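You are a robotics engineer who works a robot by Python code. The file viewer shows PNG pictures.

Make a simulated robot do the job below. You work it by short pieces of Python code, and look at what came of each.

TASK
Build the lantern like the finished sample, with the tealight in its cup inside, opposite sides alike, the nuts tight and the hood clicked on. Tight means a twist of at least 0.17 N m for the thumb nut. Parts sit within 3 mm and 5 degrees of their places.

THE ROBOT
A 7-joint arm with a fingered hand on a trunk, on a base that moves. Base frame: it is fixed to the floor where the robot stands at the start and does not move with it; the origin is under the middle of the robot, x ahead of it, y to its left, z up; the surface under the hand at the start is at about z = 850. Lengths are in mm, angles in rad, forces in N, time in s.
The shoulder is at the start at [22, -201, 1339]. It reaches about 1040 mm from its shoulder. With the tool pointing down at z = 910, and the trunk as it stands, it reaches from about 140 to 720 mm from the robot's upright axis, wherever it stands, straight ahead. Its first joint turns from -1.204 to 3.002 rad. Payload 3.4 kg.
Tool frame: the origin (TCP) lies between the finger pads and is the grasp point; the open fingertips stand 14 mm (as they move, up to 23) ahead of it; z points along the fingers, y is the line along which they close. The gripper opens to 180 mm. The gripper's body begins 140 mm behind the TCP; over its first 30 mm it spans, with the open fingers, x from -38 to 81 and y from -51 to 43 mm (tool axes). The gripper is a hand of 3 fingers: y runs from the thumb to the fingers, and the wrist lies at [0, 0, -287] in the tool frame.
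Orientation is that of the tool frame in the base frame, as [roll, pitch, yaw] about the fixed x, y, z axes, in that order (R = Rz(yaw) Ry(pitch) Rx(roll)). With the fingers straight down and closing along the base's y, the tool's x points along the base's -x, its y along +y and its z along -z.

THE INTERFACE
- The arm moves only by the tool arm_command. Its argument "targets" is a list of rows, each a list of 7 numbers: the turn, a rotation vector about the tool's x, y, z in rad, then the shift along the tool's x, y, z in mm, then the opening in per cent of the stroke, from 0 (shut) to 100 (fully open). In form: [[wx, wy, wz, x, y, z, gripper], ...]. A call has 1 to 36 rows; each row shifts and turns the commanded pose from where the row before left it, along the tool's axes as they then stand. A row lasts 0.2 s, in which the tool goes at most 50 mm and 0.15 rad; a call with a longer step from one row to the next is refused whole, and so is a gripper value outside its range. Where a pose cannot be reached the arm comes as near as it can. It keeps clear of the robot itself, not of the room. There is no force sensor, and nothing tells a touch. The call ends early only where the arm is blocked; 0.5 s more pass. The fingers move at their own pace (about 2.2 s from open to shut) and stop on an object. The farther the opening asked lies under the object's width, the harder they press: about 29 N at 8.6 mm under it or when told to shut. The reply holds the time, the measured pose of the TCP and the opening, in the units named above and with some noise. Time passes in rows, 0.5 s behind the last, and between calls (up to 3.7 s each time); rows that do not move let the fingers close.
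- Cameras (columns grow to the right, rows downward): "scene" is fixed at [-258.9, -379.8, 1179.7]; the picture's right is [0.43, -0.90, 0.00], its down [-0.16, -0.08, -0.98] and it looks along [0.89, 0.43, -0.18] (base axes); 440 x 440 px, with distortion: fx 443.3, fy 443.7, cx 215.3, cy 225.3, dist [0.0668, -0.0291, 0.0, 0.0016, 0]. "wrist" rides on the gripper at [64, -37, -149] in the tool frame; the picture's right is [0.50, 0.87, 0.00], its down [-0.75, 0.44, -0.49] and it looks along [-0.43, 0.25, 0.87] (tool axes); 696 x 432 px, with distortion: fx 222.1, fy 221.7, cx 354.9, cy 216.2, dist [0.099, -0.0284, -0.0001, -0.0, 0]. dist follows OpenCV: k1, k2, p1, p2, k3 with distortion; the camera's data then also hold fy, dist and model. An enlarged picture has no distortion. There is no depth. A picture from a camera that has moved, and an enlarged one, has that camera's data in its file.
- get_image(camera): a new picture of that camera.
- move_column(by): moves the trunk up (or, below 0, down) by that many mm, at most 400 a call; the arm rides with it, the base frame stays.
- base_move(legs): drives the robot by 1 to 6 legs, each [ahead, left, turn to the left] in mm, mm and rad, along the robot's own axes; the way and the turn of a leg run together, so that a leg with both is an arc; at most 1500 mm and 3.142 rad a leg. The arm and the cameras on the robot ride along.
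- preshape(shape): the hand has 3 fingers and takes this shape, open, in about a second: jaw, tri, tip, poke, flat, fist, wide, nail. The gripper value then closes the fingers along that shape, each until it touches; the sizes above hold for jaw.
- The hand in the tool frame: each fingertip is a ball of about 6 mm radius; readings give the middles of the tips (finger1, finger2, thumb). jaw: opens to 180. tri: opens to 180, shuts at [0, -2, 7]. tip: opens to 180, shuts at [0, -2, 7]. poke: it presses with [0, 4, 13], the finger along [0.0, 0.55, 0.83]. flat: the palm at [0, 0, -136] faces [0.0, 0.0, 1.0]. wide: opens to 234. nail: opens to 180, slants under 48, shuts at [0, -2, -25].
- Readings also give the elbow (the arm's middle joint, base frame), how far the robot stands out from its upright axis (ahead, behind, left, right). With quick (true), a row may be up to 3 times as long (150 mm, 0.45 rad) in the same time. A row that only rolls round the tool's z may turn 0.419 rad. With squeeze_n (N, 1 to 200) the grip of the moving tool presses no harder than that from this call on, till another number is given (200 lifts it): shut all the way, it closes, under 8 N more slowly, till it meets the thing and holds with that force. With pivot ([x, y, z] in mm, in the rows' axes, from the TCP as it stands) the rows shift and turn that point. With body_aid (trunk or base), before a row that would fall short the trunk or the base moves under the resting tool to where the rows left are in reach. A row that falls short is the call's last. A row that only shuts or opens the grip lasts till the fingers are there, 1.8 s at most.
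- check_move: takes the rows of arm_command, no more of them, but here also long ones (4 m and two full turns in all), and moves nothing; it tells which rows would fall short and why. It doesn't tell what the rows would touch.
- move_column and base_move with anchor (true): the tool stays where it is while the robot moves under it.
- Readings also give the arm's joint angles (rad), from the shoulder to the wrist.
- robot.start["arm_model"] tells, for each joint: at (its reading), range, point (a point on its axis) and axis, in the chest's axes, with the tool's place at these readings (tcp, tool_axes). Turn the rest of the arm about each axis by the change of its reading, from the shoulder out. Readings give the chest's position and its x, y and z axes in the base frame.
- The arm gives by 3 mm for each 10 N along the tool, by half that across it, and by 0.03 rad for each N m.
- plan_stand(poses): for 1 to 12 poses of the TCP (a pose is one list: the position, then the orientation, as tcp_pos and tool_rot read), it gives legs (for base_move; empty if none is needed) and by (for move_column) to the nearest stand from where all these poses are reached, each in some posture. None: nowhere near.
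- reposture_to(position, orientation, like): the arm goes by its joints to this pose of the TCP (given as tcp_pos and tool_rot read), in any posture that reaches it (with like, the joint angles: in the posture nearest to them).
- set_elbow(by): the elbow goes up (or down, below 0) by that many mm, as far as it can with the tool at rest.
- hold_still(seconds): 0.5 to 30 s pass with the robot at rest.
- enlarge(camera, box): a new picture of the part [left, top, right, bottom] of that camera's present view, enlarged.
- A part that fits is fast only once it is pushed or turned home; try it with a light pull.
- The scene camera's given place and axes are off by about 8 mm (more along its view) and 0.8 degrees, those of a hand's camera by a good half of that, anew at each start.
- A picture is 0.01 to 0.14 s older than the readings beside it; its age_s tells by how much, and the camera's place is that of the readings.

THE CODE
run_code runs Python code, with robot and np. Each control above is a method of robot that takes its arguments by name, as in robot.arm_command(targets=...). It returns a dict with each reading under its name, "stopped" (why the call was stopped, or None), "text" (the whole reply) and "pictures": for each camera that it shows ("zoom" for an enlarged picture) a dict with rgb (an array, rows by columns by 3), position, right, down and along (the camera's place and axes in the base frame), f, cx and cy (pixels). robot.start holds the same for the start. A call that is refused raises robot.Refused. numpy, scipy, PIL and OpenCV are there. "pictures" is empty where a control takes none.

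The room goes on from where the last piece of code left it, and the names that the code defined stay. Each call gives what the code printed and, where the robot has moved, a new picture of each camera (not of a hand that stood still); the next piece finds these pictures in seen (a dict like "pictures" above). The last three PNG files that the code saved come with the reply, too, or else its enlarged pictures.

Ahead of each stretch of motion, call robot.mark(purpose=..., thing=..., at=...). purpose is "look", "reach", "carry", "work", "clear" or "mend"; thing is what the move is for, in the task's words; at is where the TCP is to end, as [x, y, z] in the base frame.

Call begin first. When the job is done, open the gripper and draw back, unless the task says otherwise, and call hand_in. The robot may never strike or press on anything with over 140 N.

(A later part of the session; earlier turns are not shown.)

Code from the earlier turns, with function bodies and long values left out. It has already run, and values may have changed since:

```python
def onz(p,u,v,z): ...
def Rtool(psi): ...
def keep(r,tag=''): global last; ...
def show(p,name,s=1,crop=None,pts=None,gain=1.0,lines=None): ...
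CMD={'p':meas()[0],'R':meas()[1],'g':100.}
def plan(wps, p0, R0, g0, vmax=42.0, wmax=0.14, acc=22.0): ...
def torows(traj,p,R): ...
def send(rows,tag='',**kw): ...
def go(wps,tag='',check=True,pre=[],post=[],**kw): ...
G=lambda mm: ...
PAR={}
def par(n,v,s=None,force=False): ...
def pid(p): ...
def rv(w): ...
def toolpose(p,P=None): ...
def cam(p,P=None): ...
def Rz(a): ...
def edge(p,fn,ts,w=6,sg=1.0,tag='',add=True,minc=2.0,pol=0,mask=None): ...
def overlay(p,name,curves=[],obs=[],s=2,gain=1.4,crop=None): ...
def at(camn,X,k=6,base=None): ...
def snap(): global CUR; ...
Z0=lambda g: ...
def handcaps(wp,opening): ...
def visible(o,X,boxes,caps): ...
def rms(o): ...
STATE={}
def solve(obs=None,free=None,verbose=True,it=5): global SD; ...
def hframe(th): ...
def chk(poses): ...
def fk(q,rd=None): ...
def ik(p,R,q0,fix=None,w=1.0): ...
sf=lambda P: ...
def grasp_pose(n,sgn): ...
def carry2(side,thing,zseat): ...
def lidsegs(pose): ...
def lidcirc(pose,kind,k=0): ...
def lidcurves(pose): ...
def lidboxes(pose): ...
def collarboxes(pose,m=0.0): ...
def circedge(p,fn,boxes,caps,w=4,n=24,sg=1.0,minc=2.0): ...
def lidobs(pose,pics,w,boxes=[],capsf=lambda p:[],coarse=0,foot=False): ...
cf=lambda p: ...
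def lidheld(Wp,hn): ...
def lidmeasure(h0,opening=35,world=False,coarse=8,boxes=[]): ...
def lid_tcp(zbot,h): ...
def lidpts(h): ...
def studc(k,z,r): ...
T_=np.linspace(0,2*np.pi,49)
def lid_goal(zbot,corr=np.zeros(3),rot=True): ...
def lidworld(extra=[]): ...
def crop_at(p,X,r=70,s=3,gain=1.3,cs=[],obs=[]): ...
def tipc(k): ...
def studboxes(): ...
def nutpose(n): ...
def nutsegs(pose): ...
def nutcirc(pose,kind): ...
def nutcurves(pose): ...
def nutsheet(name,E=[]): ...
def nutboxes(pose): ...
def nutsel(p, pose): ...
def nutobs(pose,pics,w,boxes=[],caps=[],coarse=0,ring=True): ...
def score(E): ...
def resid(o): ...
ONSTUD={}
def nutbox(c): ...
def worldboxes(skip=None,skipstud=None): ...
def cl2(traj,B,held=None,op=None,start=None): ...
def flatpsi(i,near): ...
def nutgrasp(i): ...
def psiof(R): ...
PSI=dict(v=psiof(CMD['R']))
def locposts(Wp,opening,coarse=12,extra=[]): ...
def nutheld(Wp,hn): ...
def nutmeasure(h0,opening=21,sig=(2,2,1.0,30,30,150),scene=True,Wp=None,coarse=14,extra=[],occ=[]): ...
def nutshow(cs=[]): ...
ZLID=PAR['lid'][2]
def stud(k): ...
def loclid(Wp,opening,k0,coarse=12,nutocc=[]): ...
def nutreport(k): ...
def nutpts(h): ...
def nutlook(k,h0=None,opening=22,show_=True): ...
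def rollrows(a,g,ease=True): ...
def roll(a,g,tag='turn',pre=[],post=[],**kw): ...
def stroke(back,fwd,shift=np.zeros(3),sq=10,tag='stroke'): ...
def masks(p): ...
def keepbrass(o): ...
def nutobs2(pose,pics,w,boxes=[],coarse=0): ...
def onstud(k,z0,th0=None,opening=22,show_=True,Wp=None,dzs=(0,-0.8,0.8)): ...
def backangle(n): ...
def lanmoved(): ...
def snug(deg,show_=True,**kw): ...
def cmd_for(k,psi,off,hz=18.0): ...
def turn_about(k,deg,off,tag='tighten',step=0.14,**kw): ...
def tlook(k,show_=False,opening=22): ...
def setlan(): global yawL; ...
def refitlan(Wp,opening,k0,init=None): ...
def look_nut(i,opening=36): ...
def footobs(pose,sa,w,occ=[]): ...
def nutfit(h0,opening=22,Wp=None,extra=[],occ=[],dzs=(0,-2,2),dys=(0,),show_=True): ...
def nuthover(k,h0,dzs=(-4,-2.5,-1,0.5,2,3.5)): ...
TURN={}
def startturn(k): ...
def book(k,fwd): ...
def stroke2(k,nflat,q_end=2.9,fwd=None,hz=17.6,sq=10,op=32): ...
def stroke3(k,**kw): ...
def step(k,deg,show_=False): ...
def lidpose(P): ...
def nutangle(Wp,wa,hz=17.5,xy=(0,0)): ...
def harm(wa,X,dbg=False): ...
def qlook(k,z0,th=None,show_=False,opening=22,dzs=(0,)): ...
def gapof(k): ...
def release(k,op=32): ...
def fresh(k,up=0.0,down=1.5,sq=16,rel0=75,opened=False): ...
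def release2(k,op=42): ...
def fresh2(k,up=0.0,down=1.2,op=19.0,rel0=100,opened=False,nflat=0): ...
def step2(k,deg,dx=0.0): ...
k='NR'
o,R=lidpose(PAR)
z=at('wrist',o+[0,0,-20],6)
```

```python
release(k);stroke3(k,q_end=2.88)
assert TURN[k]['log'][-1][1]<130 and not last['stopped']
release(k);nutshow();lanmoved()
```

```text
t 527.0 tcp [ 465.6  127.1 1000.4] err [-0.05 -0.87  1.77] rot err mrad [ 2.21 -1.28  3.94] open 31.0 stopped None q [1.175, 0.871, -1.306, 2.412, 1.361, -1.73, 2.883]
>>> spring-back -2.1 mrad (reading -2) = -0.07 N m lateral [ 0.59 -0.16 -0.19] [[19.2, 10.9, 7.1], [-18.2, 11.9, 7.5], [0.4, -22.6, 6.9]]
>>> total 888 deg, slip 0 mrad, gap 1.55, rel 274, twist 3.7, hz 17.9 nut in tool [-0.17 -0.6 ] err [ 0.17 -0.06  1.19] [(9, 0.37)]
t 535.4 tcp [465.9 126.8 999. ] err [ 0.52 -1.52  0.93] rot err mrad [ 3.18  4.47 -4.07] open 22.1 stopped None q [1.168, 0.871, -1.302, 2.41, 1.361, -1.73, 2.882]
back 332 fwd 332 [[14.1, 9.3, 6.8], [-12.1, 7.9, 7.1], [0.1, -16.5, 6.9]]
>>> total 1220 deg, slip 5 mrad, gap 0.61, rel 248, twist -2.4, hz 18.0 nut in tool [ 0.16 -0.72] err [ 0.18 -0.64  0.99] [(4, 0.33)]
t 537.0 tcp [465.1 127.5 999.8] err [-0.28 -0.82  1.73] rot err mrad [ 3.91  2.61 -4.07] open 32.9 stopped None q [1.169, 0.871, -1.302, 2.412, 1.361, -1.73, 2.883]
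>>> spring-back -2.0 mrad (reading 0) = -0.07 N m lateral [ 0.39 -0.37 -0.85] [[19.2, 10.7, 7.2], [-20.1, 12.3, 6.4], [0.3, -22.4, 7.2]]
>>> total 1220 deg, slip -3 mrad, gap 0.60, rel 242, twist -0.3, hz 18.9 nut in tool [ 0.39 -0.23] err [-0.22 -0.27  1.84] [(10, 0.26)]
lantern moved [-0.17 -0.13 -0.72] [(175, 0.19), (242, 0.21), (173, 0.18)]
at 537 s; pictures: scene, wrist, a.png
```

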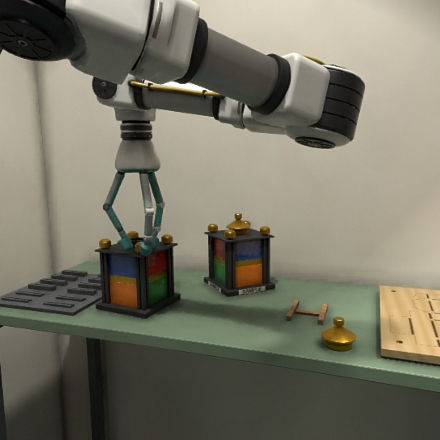

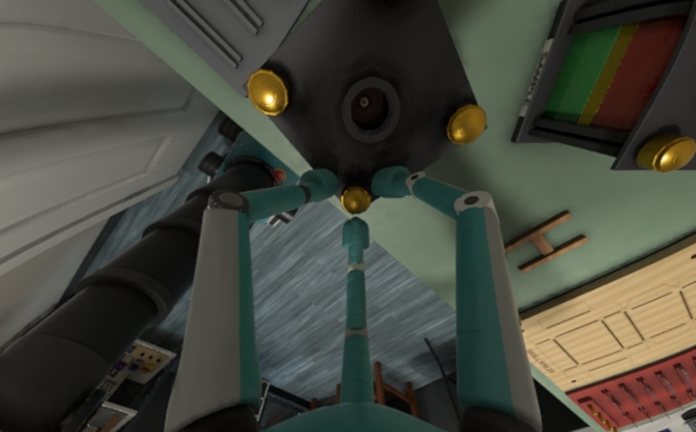

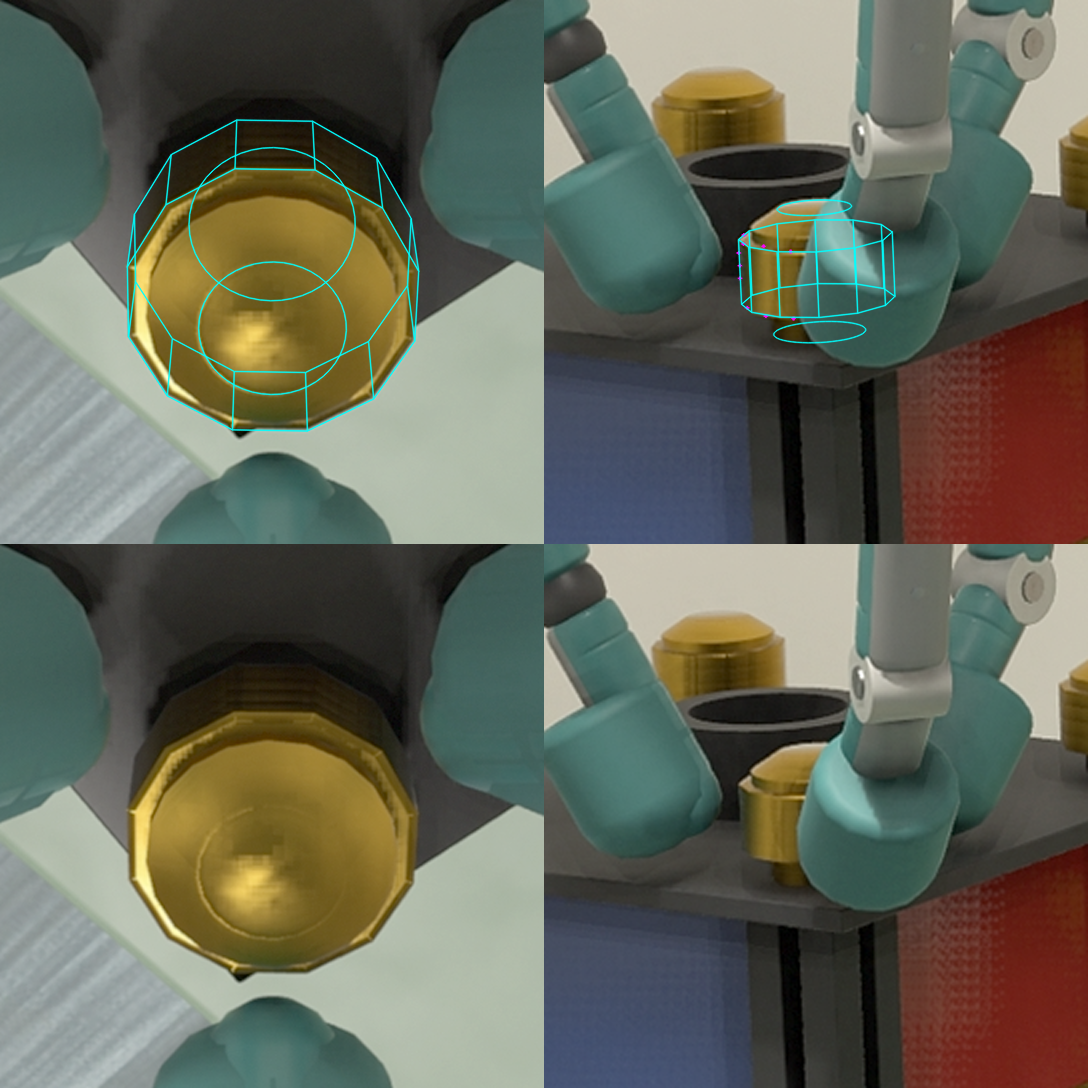

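```python
b=11*np.pi/6+(STATE['rel']-205)/1000;q7=last['joint angles'][6];print(np.degrees(b),q7-b)
pt,_=toolpose(STATE['W']);sh=stud(k)+[-0.15,-0.1,ZLID+0.3+17.0]-pt;sh[:2]*=0.7;s=(CMD['R']@rv([0,0,-b])).T@sh;f=np.radians(255)
rows=rollrows(-b,G(32))+[[0,0,0,*map(float,s),G(28.9)],Z0(G(19))]+rollrows(f,G(19));print(len(rows))
c=robot.check_move(targets=rows);assert 'every row is in reach' in c['text'],c['text']
r=send(rows,'stroke',squeeze_n=200);PSI['v']+=b-f;print(r['fingertips'])
qlook(k,-0.1,show_=True);book(k,255);TURN[k]['lag']=TURN[k]['log'][-1][1];lanmoved()
```

```text
332.1429874848528 -2.9139887190210016
30
t 544.7 tcp [465.8 127.8 996.9] err [ 0.33 -0.7   1.01] rot err mrad [ 5.18 -0.81  2.53] open 24.5 stopped None q [1.22, 0.88, -1.361, 2.414, 1.365, -1.693, 1.541]
[[13.6, 8.6, 5.0], [-12.8, 7.4, 5.9], [0.0, -16.1, 5.0]]
>>> total 1475 deg, slip 2 mrad, gap -0.10, rel 203, twist 3.1, hz 16.0 nut in tool [-0.36 -0.17] err [0.08 0.29 0.47] [(7, 0.57)]
lantern moved [-0.18 -0.13 -0.63] [(173, 0.21), (241, 0.2), (169, 0.2)]
at 545 s; pictures: scene, wrist, a.png
```

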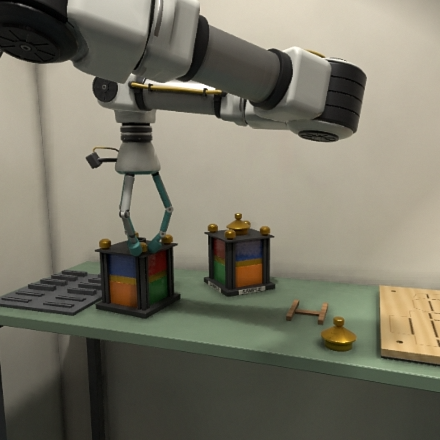

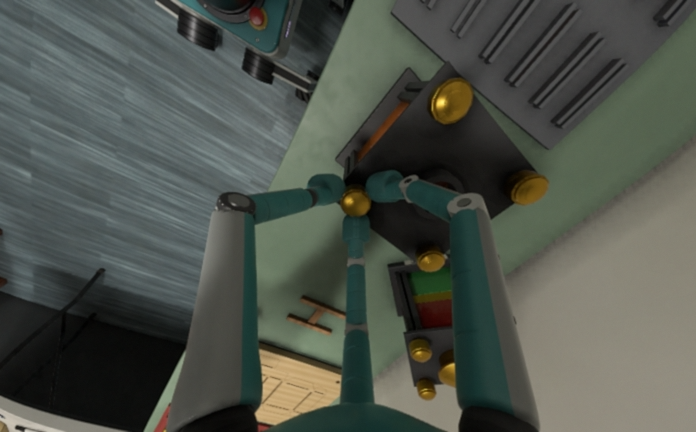

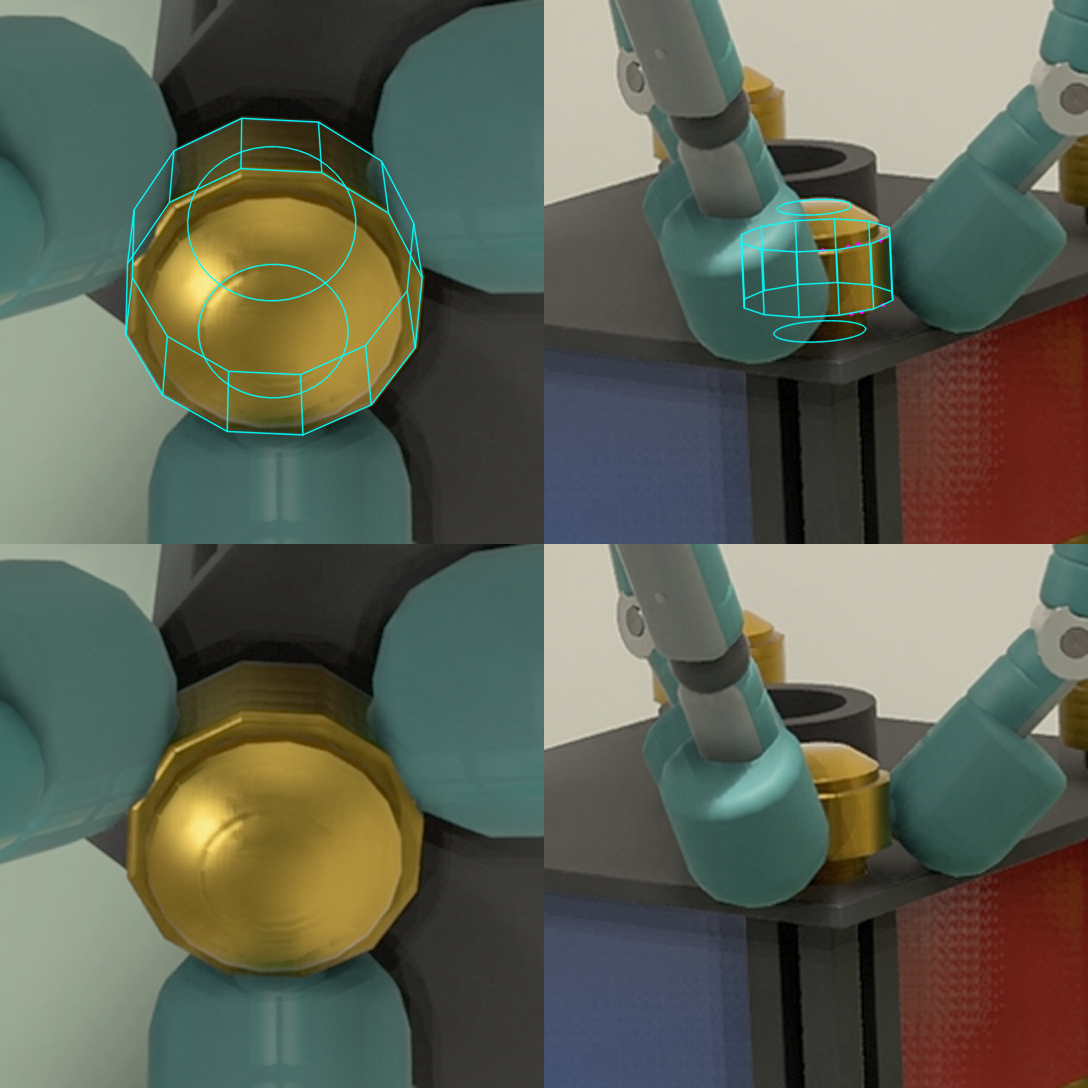

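```python
def step3(k,deg,dz=0.0):
    a=np.radians(deg);g=CMD['g']
    if dz: n=int(np.ceil(a/0.148));rows=[[0,0,float(a/n),0,0,dz/n,g] for _ in range(n)]
    else: rows=rollrows(a,g)
    r=send(rows,'tighten');PSI['v']-=a;print(r['fingertips'])
    qlook(k,-0.1);book(k,deg);TURN[k]['lag']+=TURN[k]['log'][-1][1]
step3(k,16,1.5)
for it in range(3):
    if STATE['rel']>385 or STATE['rel']<150: break
    step3(k,min(16,np.degrees((500-STATE['rel'])/1000)))
nutshow();print(TURN[k]['lag']);lanmoved()
```

```text
t 545.7 tcp [466.  127.6 996.7] err [ 0.53 -0.9   2.31] rot err mrad [ 3.31  2.19 -1.21] open 24.5 stopped None q [1.203, 0.878, -1.342, 2.414, 1.361, -1.703, 1.82]
[[13.6, 8.6, 5.0], [-12.8, 7.4, 5.9], [0.0, -16.1, 5.0]]
>>> total 1490 deg, slip 12 mrad, gap -0.21, rel 219, twist -0.6, hz 15.7 nut in tool [-0.12 -0.39] err [ 0.37 -0.03  1.68] [(9, 0.4)]
t 546.4 tcp [465.8 127.7 996.6] err [ 0.33 -0.8   2.21] rot err mrad [ 5.22 -0.51  2.04] open 24.5 stopped None q [1.201, 0.876, -1.344, 2.412, 1.358, -1.703, 2.096]
[[13.7, 7.2, 5.6], [-13.1, 9.2, 5.9], [0.0, -16.1, 5.0]]
>>> total 1501 deg, slip 97 mrad, gap -0.10, rel 311, twist 4.5, hz 15.6 nut in tool [-0.3  -0.31] err [0.37 0.06 1.49] [(12, 0.69)]
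t 547.2 tcp [465.6 127.4 996.5] err [ 0.13 -1.1   2.11] rot err mrad [3.11 1.03 3.08] open 24.6 stopped None q [1.189, 0.874, -1.332, 2.416, 1.354, -1.71, 2.285]
[[13.7, 7.2, 5.6], [-12.6, 8.7, 5.4], [0.0, -16.1, 5.0]]
>>> total 1508 deg, slip 57 mrad, gap -0.15, rel 368, twist 4.1, hz 15.5 nut in tool [-0.   -0.21] err [ 0.15 -0.21  1.42] [(12, 0.66)]
t 547.9 tcp [465.5 127.4 996.5] err [ 0.03 -1.1   2.11] rot err mrad [ 3.87  1.38 12.95] open 24.6 stopped None q [1.18, 0.873, -1.323, 2.414, 1.354, -1.717, 2.407]
[[15.4, 6.7, 6.2], [-12.6, 8.7, 5.4], [0.0, -16.1, 5.0]]
>>> total 1513 deg, slip 40 mrad, gap -0.15, rel 400, twist 12.4, hz 15.7 nut in tool [ 0.05 -0.23] err [ 0.11 -0.28  1.62] [(9, 0.67)]
207.88395048003173
lantern moved [-0.16 -0.11 -0.7 ] [(173, 0.21), (243, 0.2), (174, 0.2)]
at 548 s; pictures: scene, wrist, a.png
```

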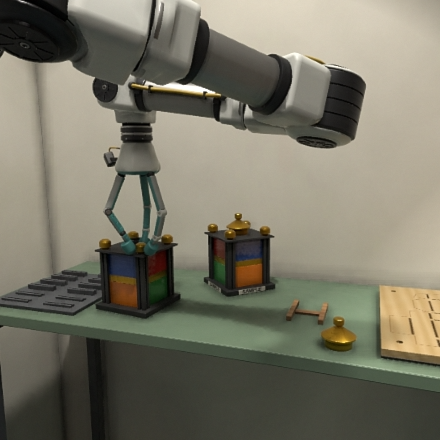

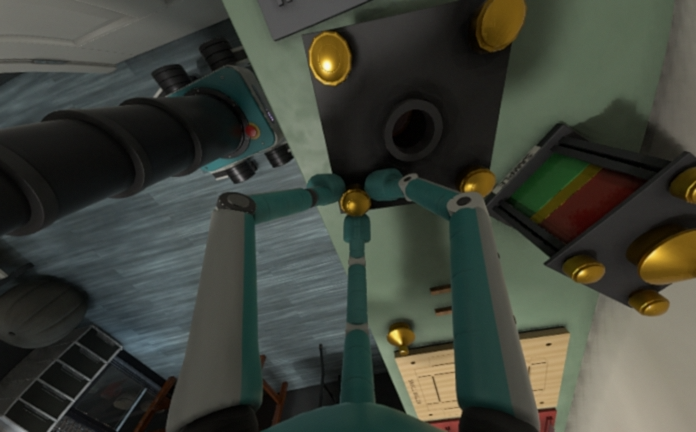

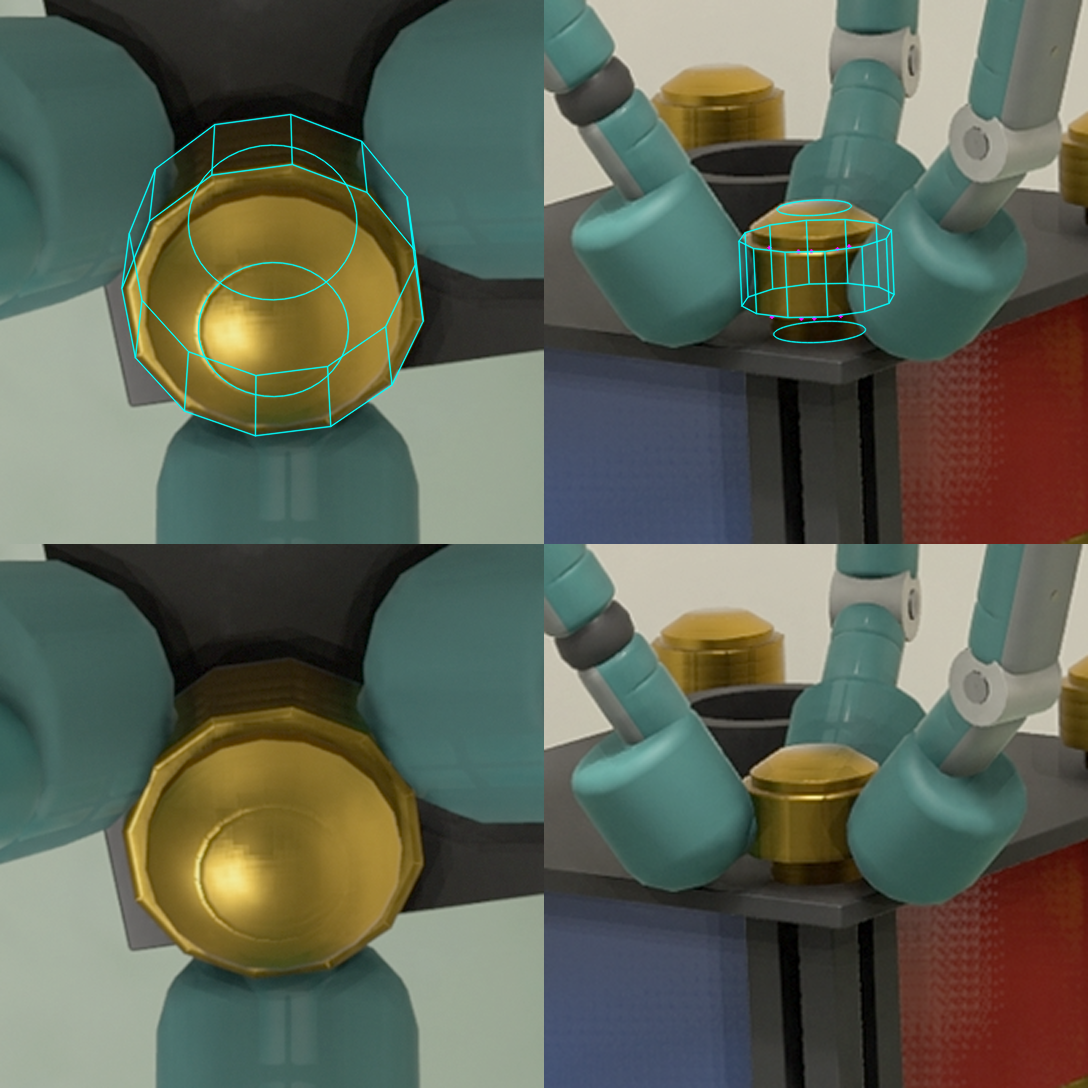

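```python
for it in range(5):
    if STATE['rel']>452 or STATE['rel']<150 or TURN[k]['a']>1530: break
    step3(k,float(np.clip(np.degrees((500-STATE['rel'])/1000),3.5,6)))
nutshow();print(TURN[k]['lag']);lanmoved()
```

```text
t 548.7 tcp [465.5 127.3 996.7] err [ 0.03 -1.2   2.31] rot err mrad [3.26 0.29 5.8 ] open 23.8 stopped None q [1.175, 0.871, -1.316, 2.414, 1.354, -1.721, 2.512]
[[15.4, 6.7, 6.2], [-12.6, 8.7, 5.4], [0.0, -16.1, 5.0]]
>>> total 1519 deg, slip 10 mrad, gap -0.15, rel 416, twist 6.6, hz 15.6 nut in tool [ 0.11 -0.31] err [ 0.1  -0.4   1.55] [(9, 0.71)]
t 549.6 tcp [465.4 127.2 994.8] err [-0.07 -1.3   0.41] rot err mrad [ 1.42  2.39 11.99] open 23.5 stopped None q [1.171, 0.869, -1.311, 2.412, 1.353, -1.728, 2.59]
[[15.4, 6.7, 6.2], [-11.8, 8.2, 6.0], [0.0, -16.1, 5.0]]
>>> total 1522 deg, slip 18 mrad, gap -0.24, rel 427, twist 14.2, hz 15.6 nut in tool [ 0.16 -0.7 ] err [ 0.27 -0.74  1.54] [(8, 0.33)]
t 550.4 tcp [465.3 127.4 994.9] err [-0.17 -1.1   0.51] rot err mrad [ 1.87  3.66 12.27] open 23.5 stopped None q [1.166, 0.867, -1.306, 2.412, 1.354, -1.731, 2.66]
[[15.4, 6.7, 6.2], [-13.4, 7.8, 6.3], [0.0, -16.1, 5.0]]
>>> total 1526 deg, slip 17 mrad, gap -0.10, rel 444, twist 14.2, hz 15.8 nut in tool [ 0.09 -0.42] err [ 0.13 -0.49  1.77] [(7, 0.43)]
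t 551.3 tcp [465.3 127.5 994.9] err [-0.17 -1.    0.51] rot err mrad [3.32 5.41 7.35] open 23.6 stopped None q [1.162, 0.867, -1.3, 2.41, 1.354, -1.733, 2.724]
[[15.4, 6.7, 6.2], [-13.4, 7.8, 6.3], [0.0, -16.1, 5.0]]
>>> total 1527 deg, slip 31 mrad, gap -0.10, rel 480, twist 9.4, hz 15.8 nut in tool [ 0.08 -0.24] err [ 0.03 -0.34  1.73] [(7, 0.32)]
284.71699025762643
lantern moved [-0.16 -0.1  -0.89] [(173, 0.22), (243, 0.2), (173, 0.23)]
at 551 s; pictures: scene, wrist, a.png
```

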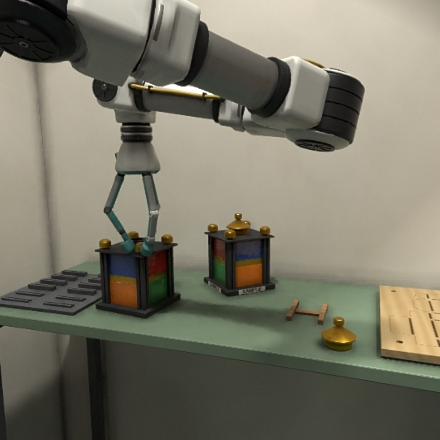

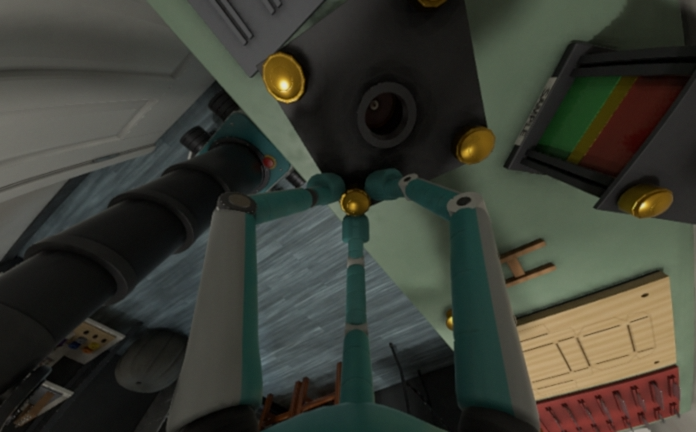

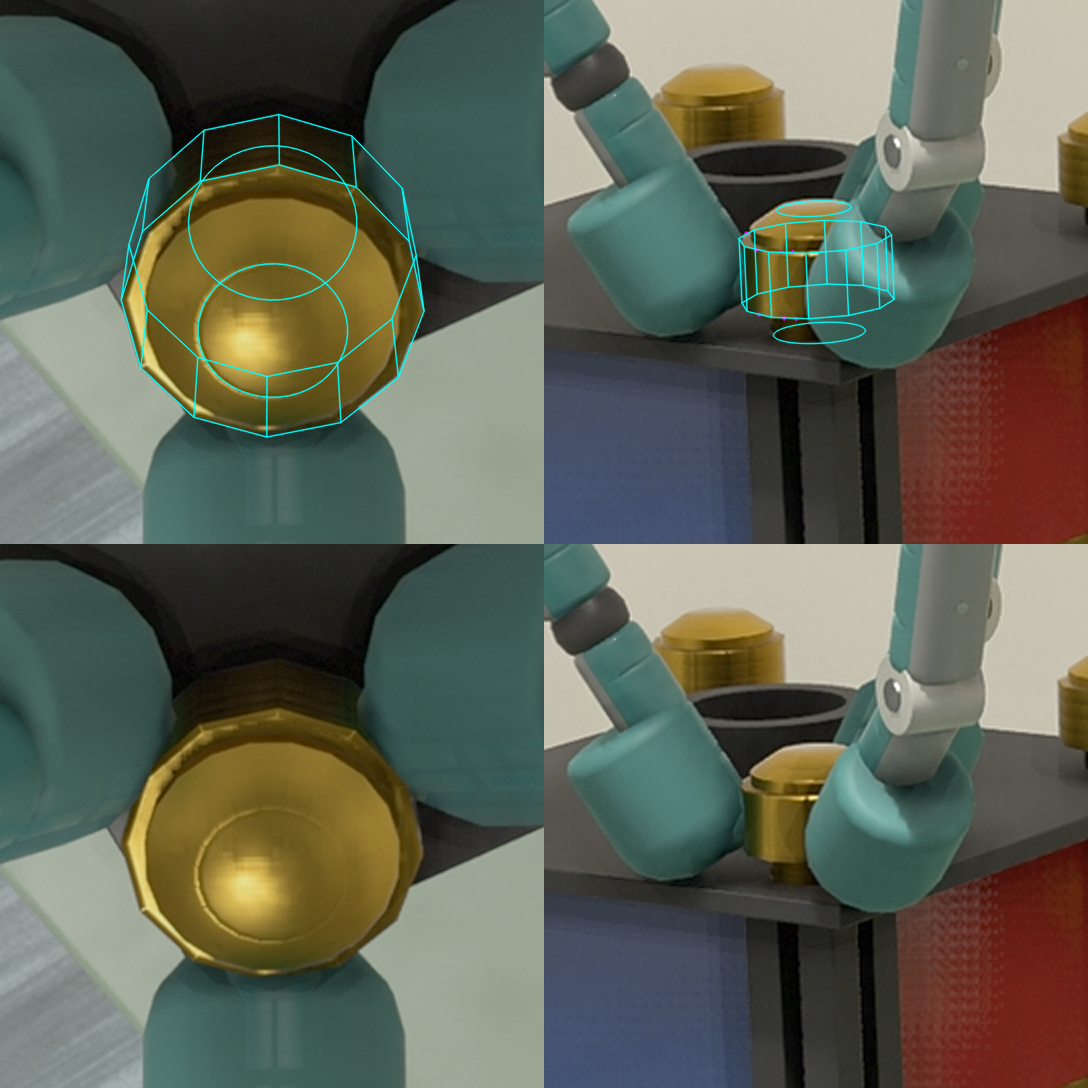

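```python
robot.mark(purpose='clear',thing='thumb nut',at=list(map(float,CMD['p'])))
release2(k,42);ONSTUD['NR']=ZLID-0.2
s=at('scene',np.array([485.5,-253.5,880]),6);show(s,'a.png',2,gain=1.2)
s2=at('scene',np.array([720,28,1005]),6);show(s2,'b.png',2,gain=1.2)
```

```text
t 553.5 tcp [465.3 129.9 996.1] err [-0.17  1.4   1.71] rot err mrad [-1.63  5.99 -0.64] open 43.3 stopped None q [1.159, 0.866, -1.3, 2.407, 1.353, -1.733, 2.731]
>>> spring-back 9.5 mrad (reading 8) = 0.32 N m lateral [ 0.12 -0.74  0.72] [[22.4, 12.9, 7.0], [-23.4, 14.3, 7.7], [0.8, -26.9, 6.6]]
>>> total 1527 deg, slip 12 mrad, gap -0.17, rel 501, twist -0.0, hz 15.2 nut in tool [-0.19  0.46] err [-0.1   0.4   1.01] [(14, 0.33)]
rot change (tool axes) [0.2  0.81 9.47] shift [-0.12  0.74 -0.72] dq [-3. -1.  0. -3. -1.  0.  7.] corrected twist 11.0 mrad = 0.37 N m
at 554 s; pictures: scene, wrist, a.png, b.png
```

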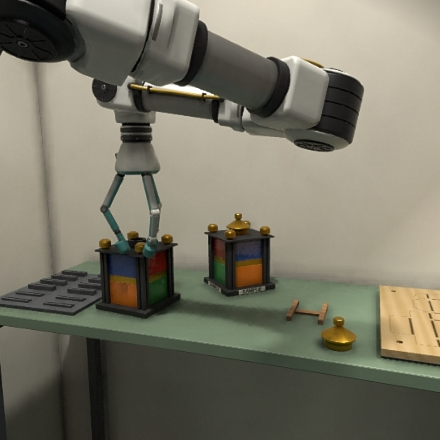

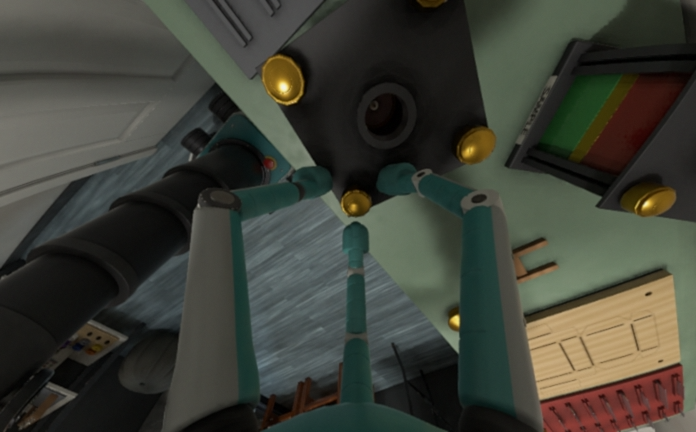

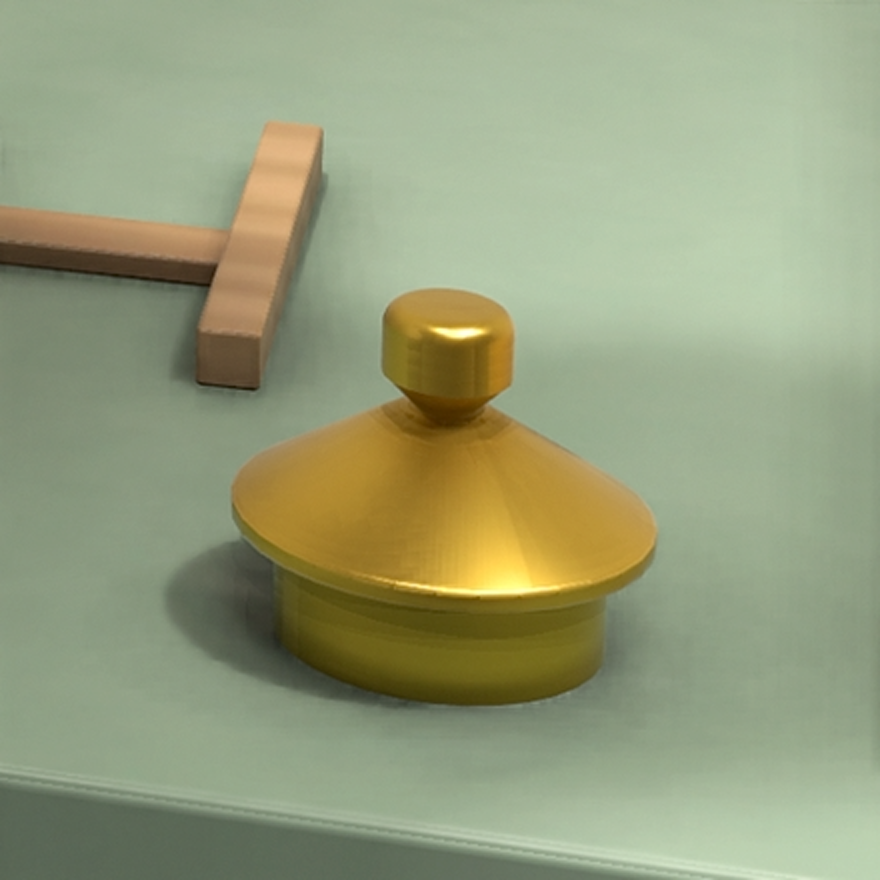

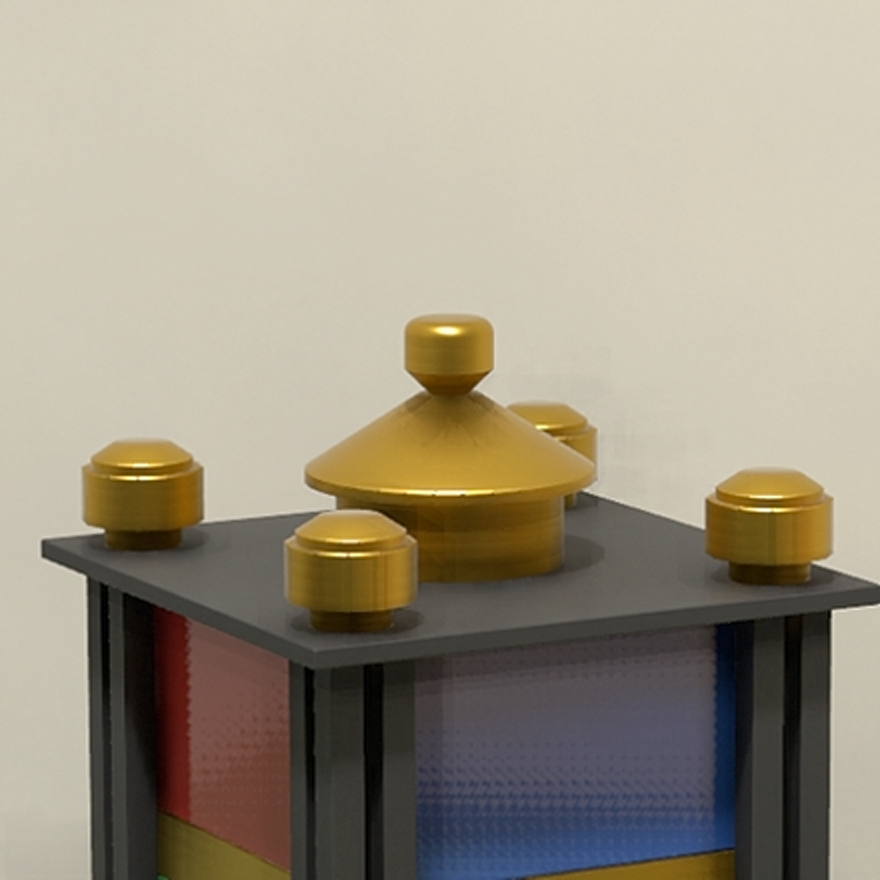

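```python
par('hd',[22.5,28.8,8.7,16.3,18.3,38.3,47.0],[1,1,1,1,1,1,1.5],force=True)  # rs rb rk zb0 zb1 zk0 zk1
def hoodR(z,P=None):
    rs,rb,rk,a,b,c,d=PAR['hd']
    return np.interp(z,[-0.01,0,a-0.01,a,b,c-3.9,c,d,d+1.2,d+2.2,d+2.21],[0,rs,rs,rb,rb,4.6,rk,rk,rk-0.6,rk-2.3,0],left=0,right=0)
def hoodvis(pose,cpos,X):
    o,R=pose(PAR);D=cpos-X;D/=np.linalg.norm(D,axis=1)[:,None];t=np.arange(0.8,70,0.4)
    Q=(X[:,None]+t[None,:,None]*D[:,None]-o)@R
    return ~(np.hypot(Q[...,0],Q[...,1])<hoodR(Q[...,2])-0.12).any(1)
HC={'sk':(0,None),'b0':(1,3),'b1':(1,4),'k0':(2,5),'k1':(2,6)}
def hoodcirc(pose,kind):
    i,j=HC[kind]
    def f(P,t):
        o,R=pose(P);r=P['hd'][i];z=0 if j is None else P['hd'][j]
        return np.c_[r*np.cos(t),r*np.sin(t),z+0*t]@R.T+o
    return f
def hoodside(pose,cpos,part,sgn):
    def f(P,t):
        o,R=pose(P);h=P['hd'];r,z0,z1=(h[0],0,h[3]) if part=='sk' else (h[2],h[5],h[6])
        c=(cpos-o)@R;a=np.arctan2(c[1],c[0])+sgn*np.arccos(min(1,r/np.hypot(c[0],c[1])))
        return np.c_[r*np.cos(a)+0*t,r*np.sin(a)+0*t,z0+(z1-z0)*t]@R.T+o
    return f
def hoodobs(p,pose,w,boxes=[],caps=[],kinds=('sk','b0','b1','k0'),sides=('sk','k'),n=60):
    cp=cam(p)['position'];E=[];ts=np.linspace(0,2*np.pi,n,endpoint=False)
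    for kd in kinds:
        fn=hoodcirc(pose,kd);X=fn(PAR,ts);ok=hoodvis(pose,cp,X)&visible(cp,X,boxes,caps);ok&=np.roll(ok,1)&np.roll(ok,-1)
        if kd in('k0','k1'): ok[1::2]=False
        if ok.sum()>2: E.append(edge(p,fn,ts[ok],w,sg=0.8,add=False,minc=3,tag=kd))
    for part in sides:
        for sg in(1,-1):
            fn=hoodside(pose,cp,part,sg);tt=np.linspace(0.15,0.85,7);X=fn(PAR,tt);ok=hoodvis(pose,cp,X+0.3*(X-pose(PAR)[0])*[1,1,0]/20)&visible(cp,X,boxes,caps)
            if ok.sum()>1: E.append(edge(p,fn,tt[ok],w,sg=0.8,add=False,minc=3,tag=part+'side'))
    return [e for e in E if e]
def hoodcurves(pose): return [hoodcirc(pose,kd)(PAR,T_) for kd in HC]
def hpose(n): return lambda P:(P[n][:3],rv(np.r_[P[n][3:5],0]/1000))
par('hood',[485.5,-253.5,851,0,0],[4,4,0.3,0.1,0.1],force=True);par('hoodS',[720,28,980.5,0,0],[4,4,1.5,0.1,0.1],force=True)
show(s,None);o1=overlay(s,'a.png',hoodcurves(hpose('hood')),[],s=2,gain=1.1);o2=overlay(s2,'b.png',hoodcurves(hpose('hoodS')),[],s=2,gain=1.1)
```

```text
at 554 s; pictures: a.png, b.png
```

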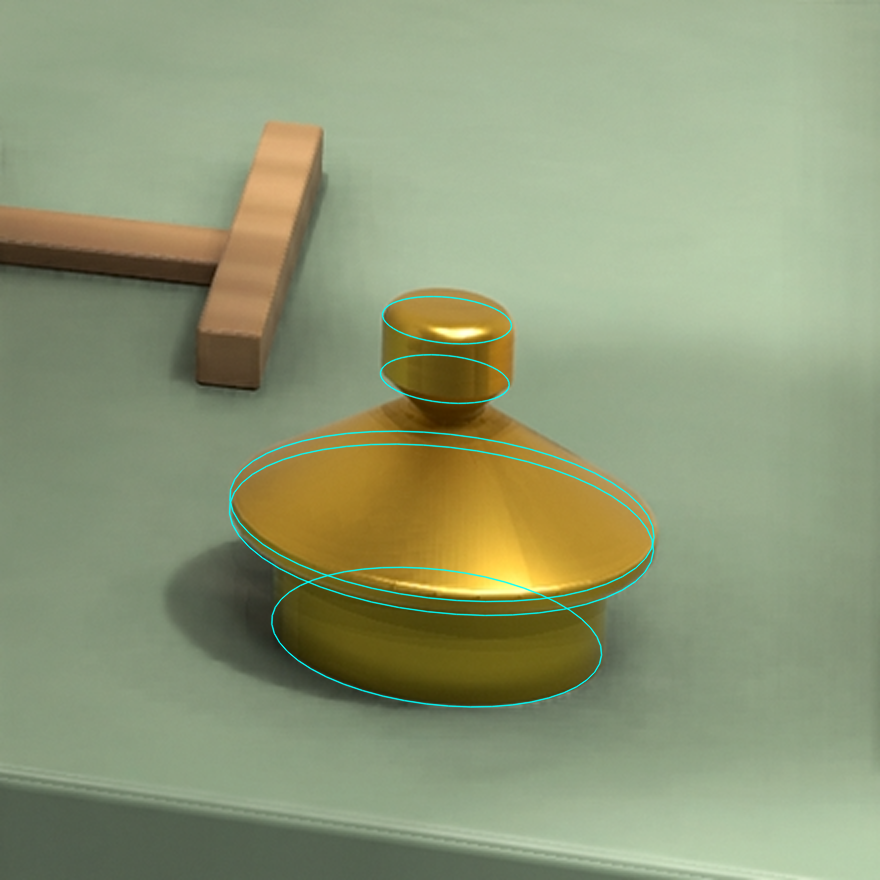

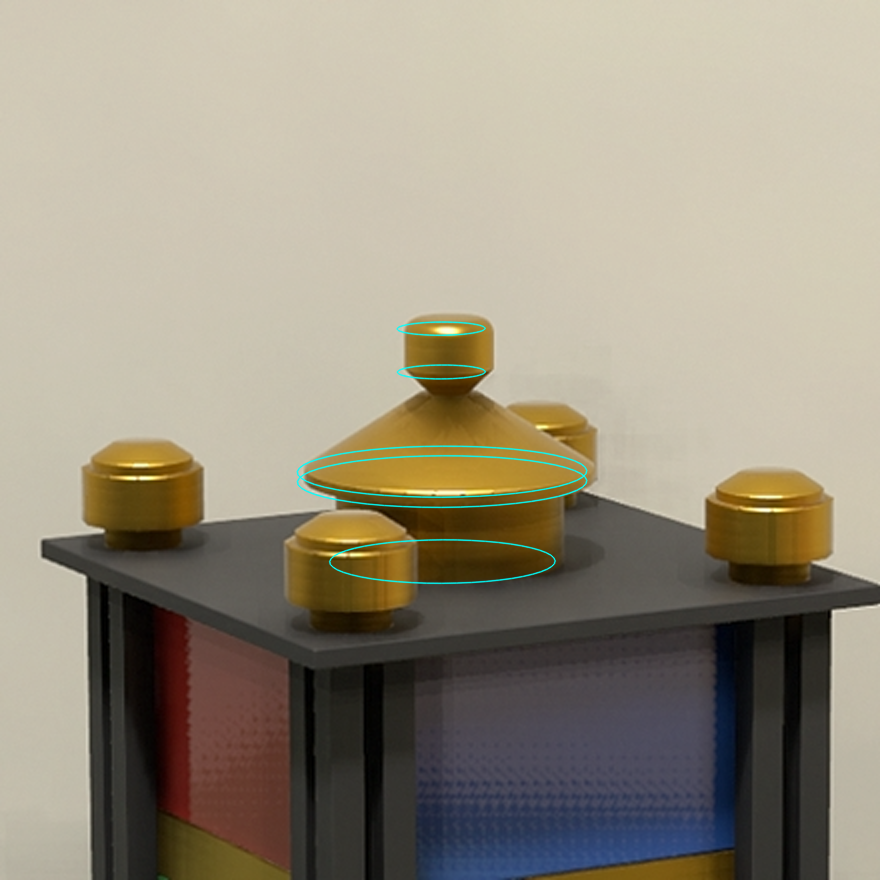

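```python
PAR['hood'][:2]+=[0.5,-0.3];PAR['hoodS'][:2]+=[0.6,-1.4]
for w in(4,3,2,1.5):
    E1=hoodobs(s,hpose('hood'),w);solve(E1,['hood','hd'],False)
print(PAR['hood'],PAR['hd'],[(e[4],rms(e)) for e in E1])
overlay(s,'a.png',hoodcurves(hpose('hood')),E1,s=2,gain=1.1,crop=(90,120,360,380))
for w in(4,3,2):
    E2=hoodobs(s2,hpose('hoodS'),w,kinds=('b0','b1','k0'),sides=('k',));solve(E2,['hoodS'],False)
print(PAR['hoodS'],[(e[4],rms(e)) for e in E2])
overlay(s2,'b.png',hoodcurves(hpose('hoodS')),E2,s=3,gain=1.1,crop=(120,140,330,320))
print(np.degrees(PSI['v']),CMD['p'],last['joint angles'],last['chest position'])
```

```text
[ 485.86 -253.66  851.01    0.      0.  ] [22.5  28.73  8.81 16.46 18.91 38.87 47.  ] [('sk', (30, 0.08)), ('b0', (29, 0.21)), ('b1', (42, 0.24)), ('k0', (15, 0.33)), ('skside', (4, 0.25)), ('skside', (4, 0.68)), ('kside', (7, 0.06)), ('kside', (7, 0.04))]
[720.48  26.48 980.55   0.     0.  ] [('b0', (29, 0.32)), ('b1', (34, 0.42)), ('k0', (15, 0.46)), ('kside', (7, 0.11)), ('kside', (7, 0.07))]
-149.94052821599846 [465.47 128.5  994.39] [1.159, 0.866, -1.3, 2.407, 1.353, -1.733, 2.731] [47.5, 179.4, 1336.9]
at 554 s; pictures: a.png, b.png
```

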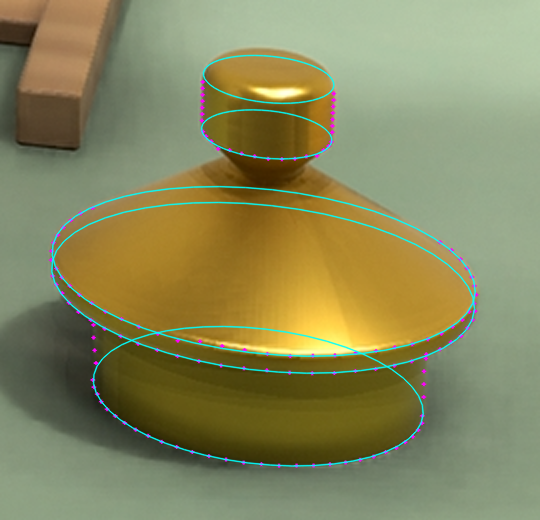

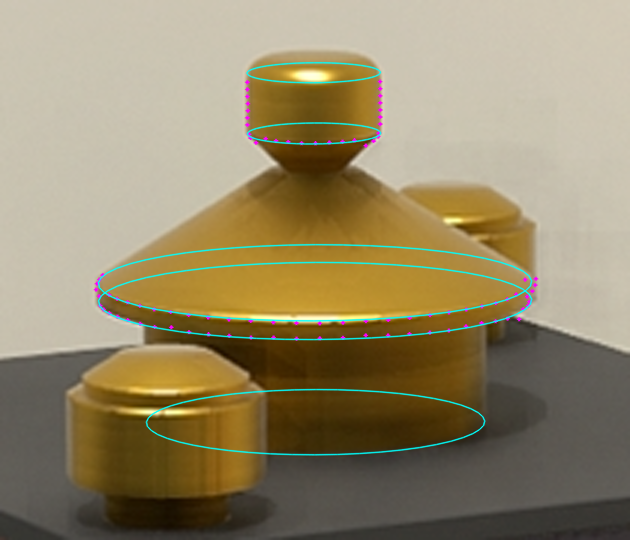

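```python
def hoodboxes(o):
    B=[]
    for r,z0,z1 in((29,0,19),(22,19,25),(15,25,31),(9,31,49.4)):
        B+=[(np.array(o)+[0,0,(z0+z1)/2],Rz(a),np.array([r*np.cos(np.pi/12),r*np.sin(np.pi/12),(z1-z0)/2])) for a in np.arange(6)*np.pi/6]
    return B
p0=CMD['p'].copy();ps0=PSI['v'];psi=np.radians(-85);R1=Rtool(psi);pg=PAR['hood'][:3]+[0,0,50.0];e=pg+[0,0,8]
wps=[dict(p=p0+[0,0,42],R=Rtool(ps0+0.05),g=G(42),r=18,v=30),
     dict(p=np.array([468,60,1040.]),R=Rtool(ps0+0.30),g=G(40),r=40),
     dict(p=e+[0,8,55],R=R1,g=G(34),r=40),
     dict(p=e,v=22)]
tr=plan(wps,CMD['p'],CMD['R'],CMD['g']);print(len(tr));print(cl2(tr,worldboxes()));print(cl2(tr,hoodboxes(PAR['hood'][:3])))
print([np.round(t[0]).astype(int).tolist() for t in tr])
rows=torows(tr,CMD['p'],CMD['R']);print(robot.check_move(targets=rows)['text'])
o,R=lidpose(PAR);print(chk([(e,R1),(e+[0,50,170],R1),(o+[0,0,90],R1),(o+[0,0,48],R1)]))
```

```text
15
[4, 8, 18, 26, 51, 87, 114, 123, 140, 161, 186, 210, 225, 231, 234]
[337, 342, 327, 294, 256, 219, 184, 151, 117, 85, 61, 44, 27, 11, 8]
[[465, 128, 1004], [466, 125, 1030], [467, 98, 1038], [468, 61, 1037], [470, 21, 1030], [473, -17, 1021], [475, -56, 1011], [477, -95, 1002], [479, -133, 992], [482, -172, 982], [484, -210, 973], [485, -237, 957], [486, -248, 939], [486, -252, 919], [486, -254, 909]]
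every row is in reach
fingertips at the last pose, as now bent (base frame): [[497.0, -229.0, 903.0], [502.0, -275.0, 903.0], [459.0, -256.0, 903.0]]
every row is in reach
fingertips at the last pose, as now bent (base frame): [[524.0, 196.0, 1023.0], [529.0, 151.0, 1023.0], [486.0, 170.0, 1023.0]]
at 554 s; pictures: scene, wrist
```

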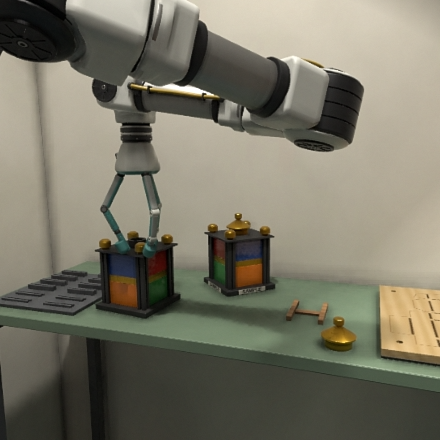

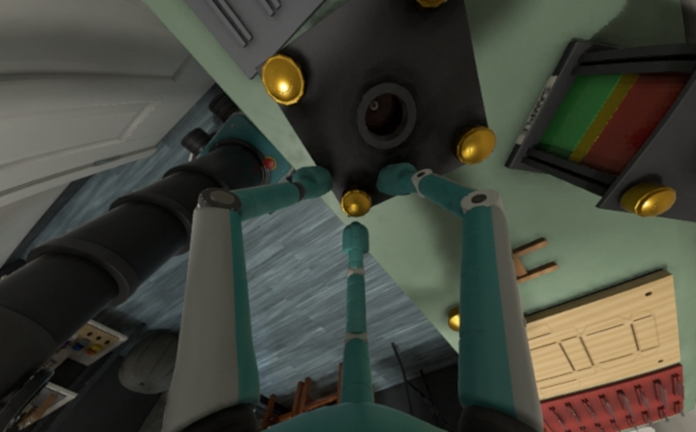

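```python
robot.mark(purpose='reach',thing='hood',at=list(map(float,pg)))
go(wps,'reach hood');PSI['v']=psi
Wp=snap();pose=hpose('hood');wa=at('wrist',PAR['hood'][:3]+[0,0,28],4);sa=at('scene',PAR['hood'][:3]+[0,0,35],6);CP=handcaps(Wp,34)
par('hood',PAR['hood'].copy(),[0.7,0.4,0.15,0.1,0.1],force=True)
for w in(8,5,3,2):
    EW=hoodobs(wa,pose,w,[],CP,kinds=('b0','b1','k0'),sides=('k',));ES=hoodobs(sa,pose,min(w,3),[],CP,kinds=('sk','b0','b1'),sides=());solve(EW+ES,[pid(Wp),'hood'],False)
pt,Rt=toolpose(Wp);print(PAR[pid(Wp)],PAR['hood'],[(e_[4],rms(e_)) for e_ in EW+ES],'to go',PAR['hood'][:3]+[0,0,50]-pt,'err',pt-CMD['p'])
overlay(wa,'a.png',hoodcurves(pose),EW,s=1.5,gain=1.2);overlay(sa,'b.png',hoodcurves(pose),ES,s=1.8,gain=1.1)
```

```text
t 557.0 tcp [ 487.  -255.1  909.7] err [ 1.14 -1.44  0.69] rot err mrad [ 1.05 -0.5  -2.06] open 33.6 stopped None q [0.911, 1.676, -1.353, 2.154, 1.367, -1.168, 0.641]
[-0.29  0.07  0.88  0.12 -0.07  0.  ] [ 485.84 -253.75  850.95    0.      0.  ] [('b0', (15, 0.94)), ('b1', (30, 0.8)), ('k0', (14, 0.6)), ('kside', (7, 0.26)), ('kside', (7, 0.35)), ('sk', (30, 0.25)), ('b0', (29, 0.21)), ('b1', (42, 0.46))] to go [-0.51  0.07 -9.13] err [ 0.48 -0.15  1.07]
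at 557 s; pictures: scene, wrist, a.png, b.png
```

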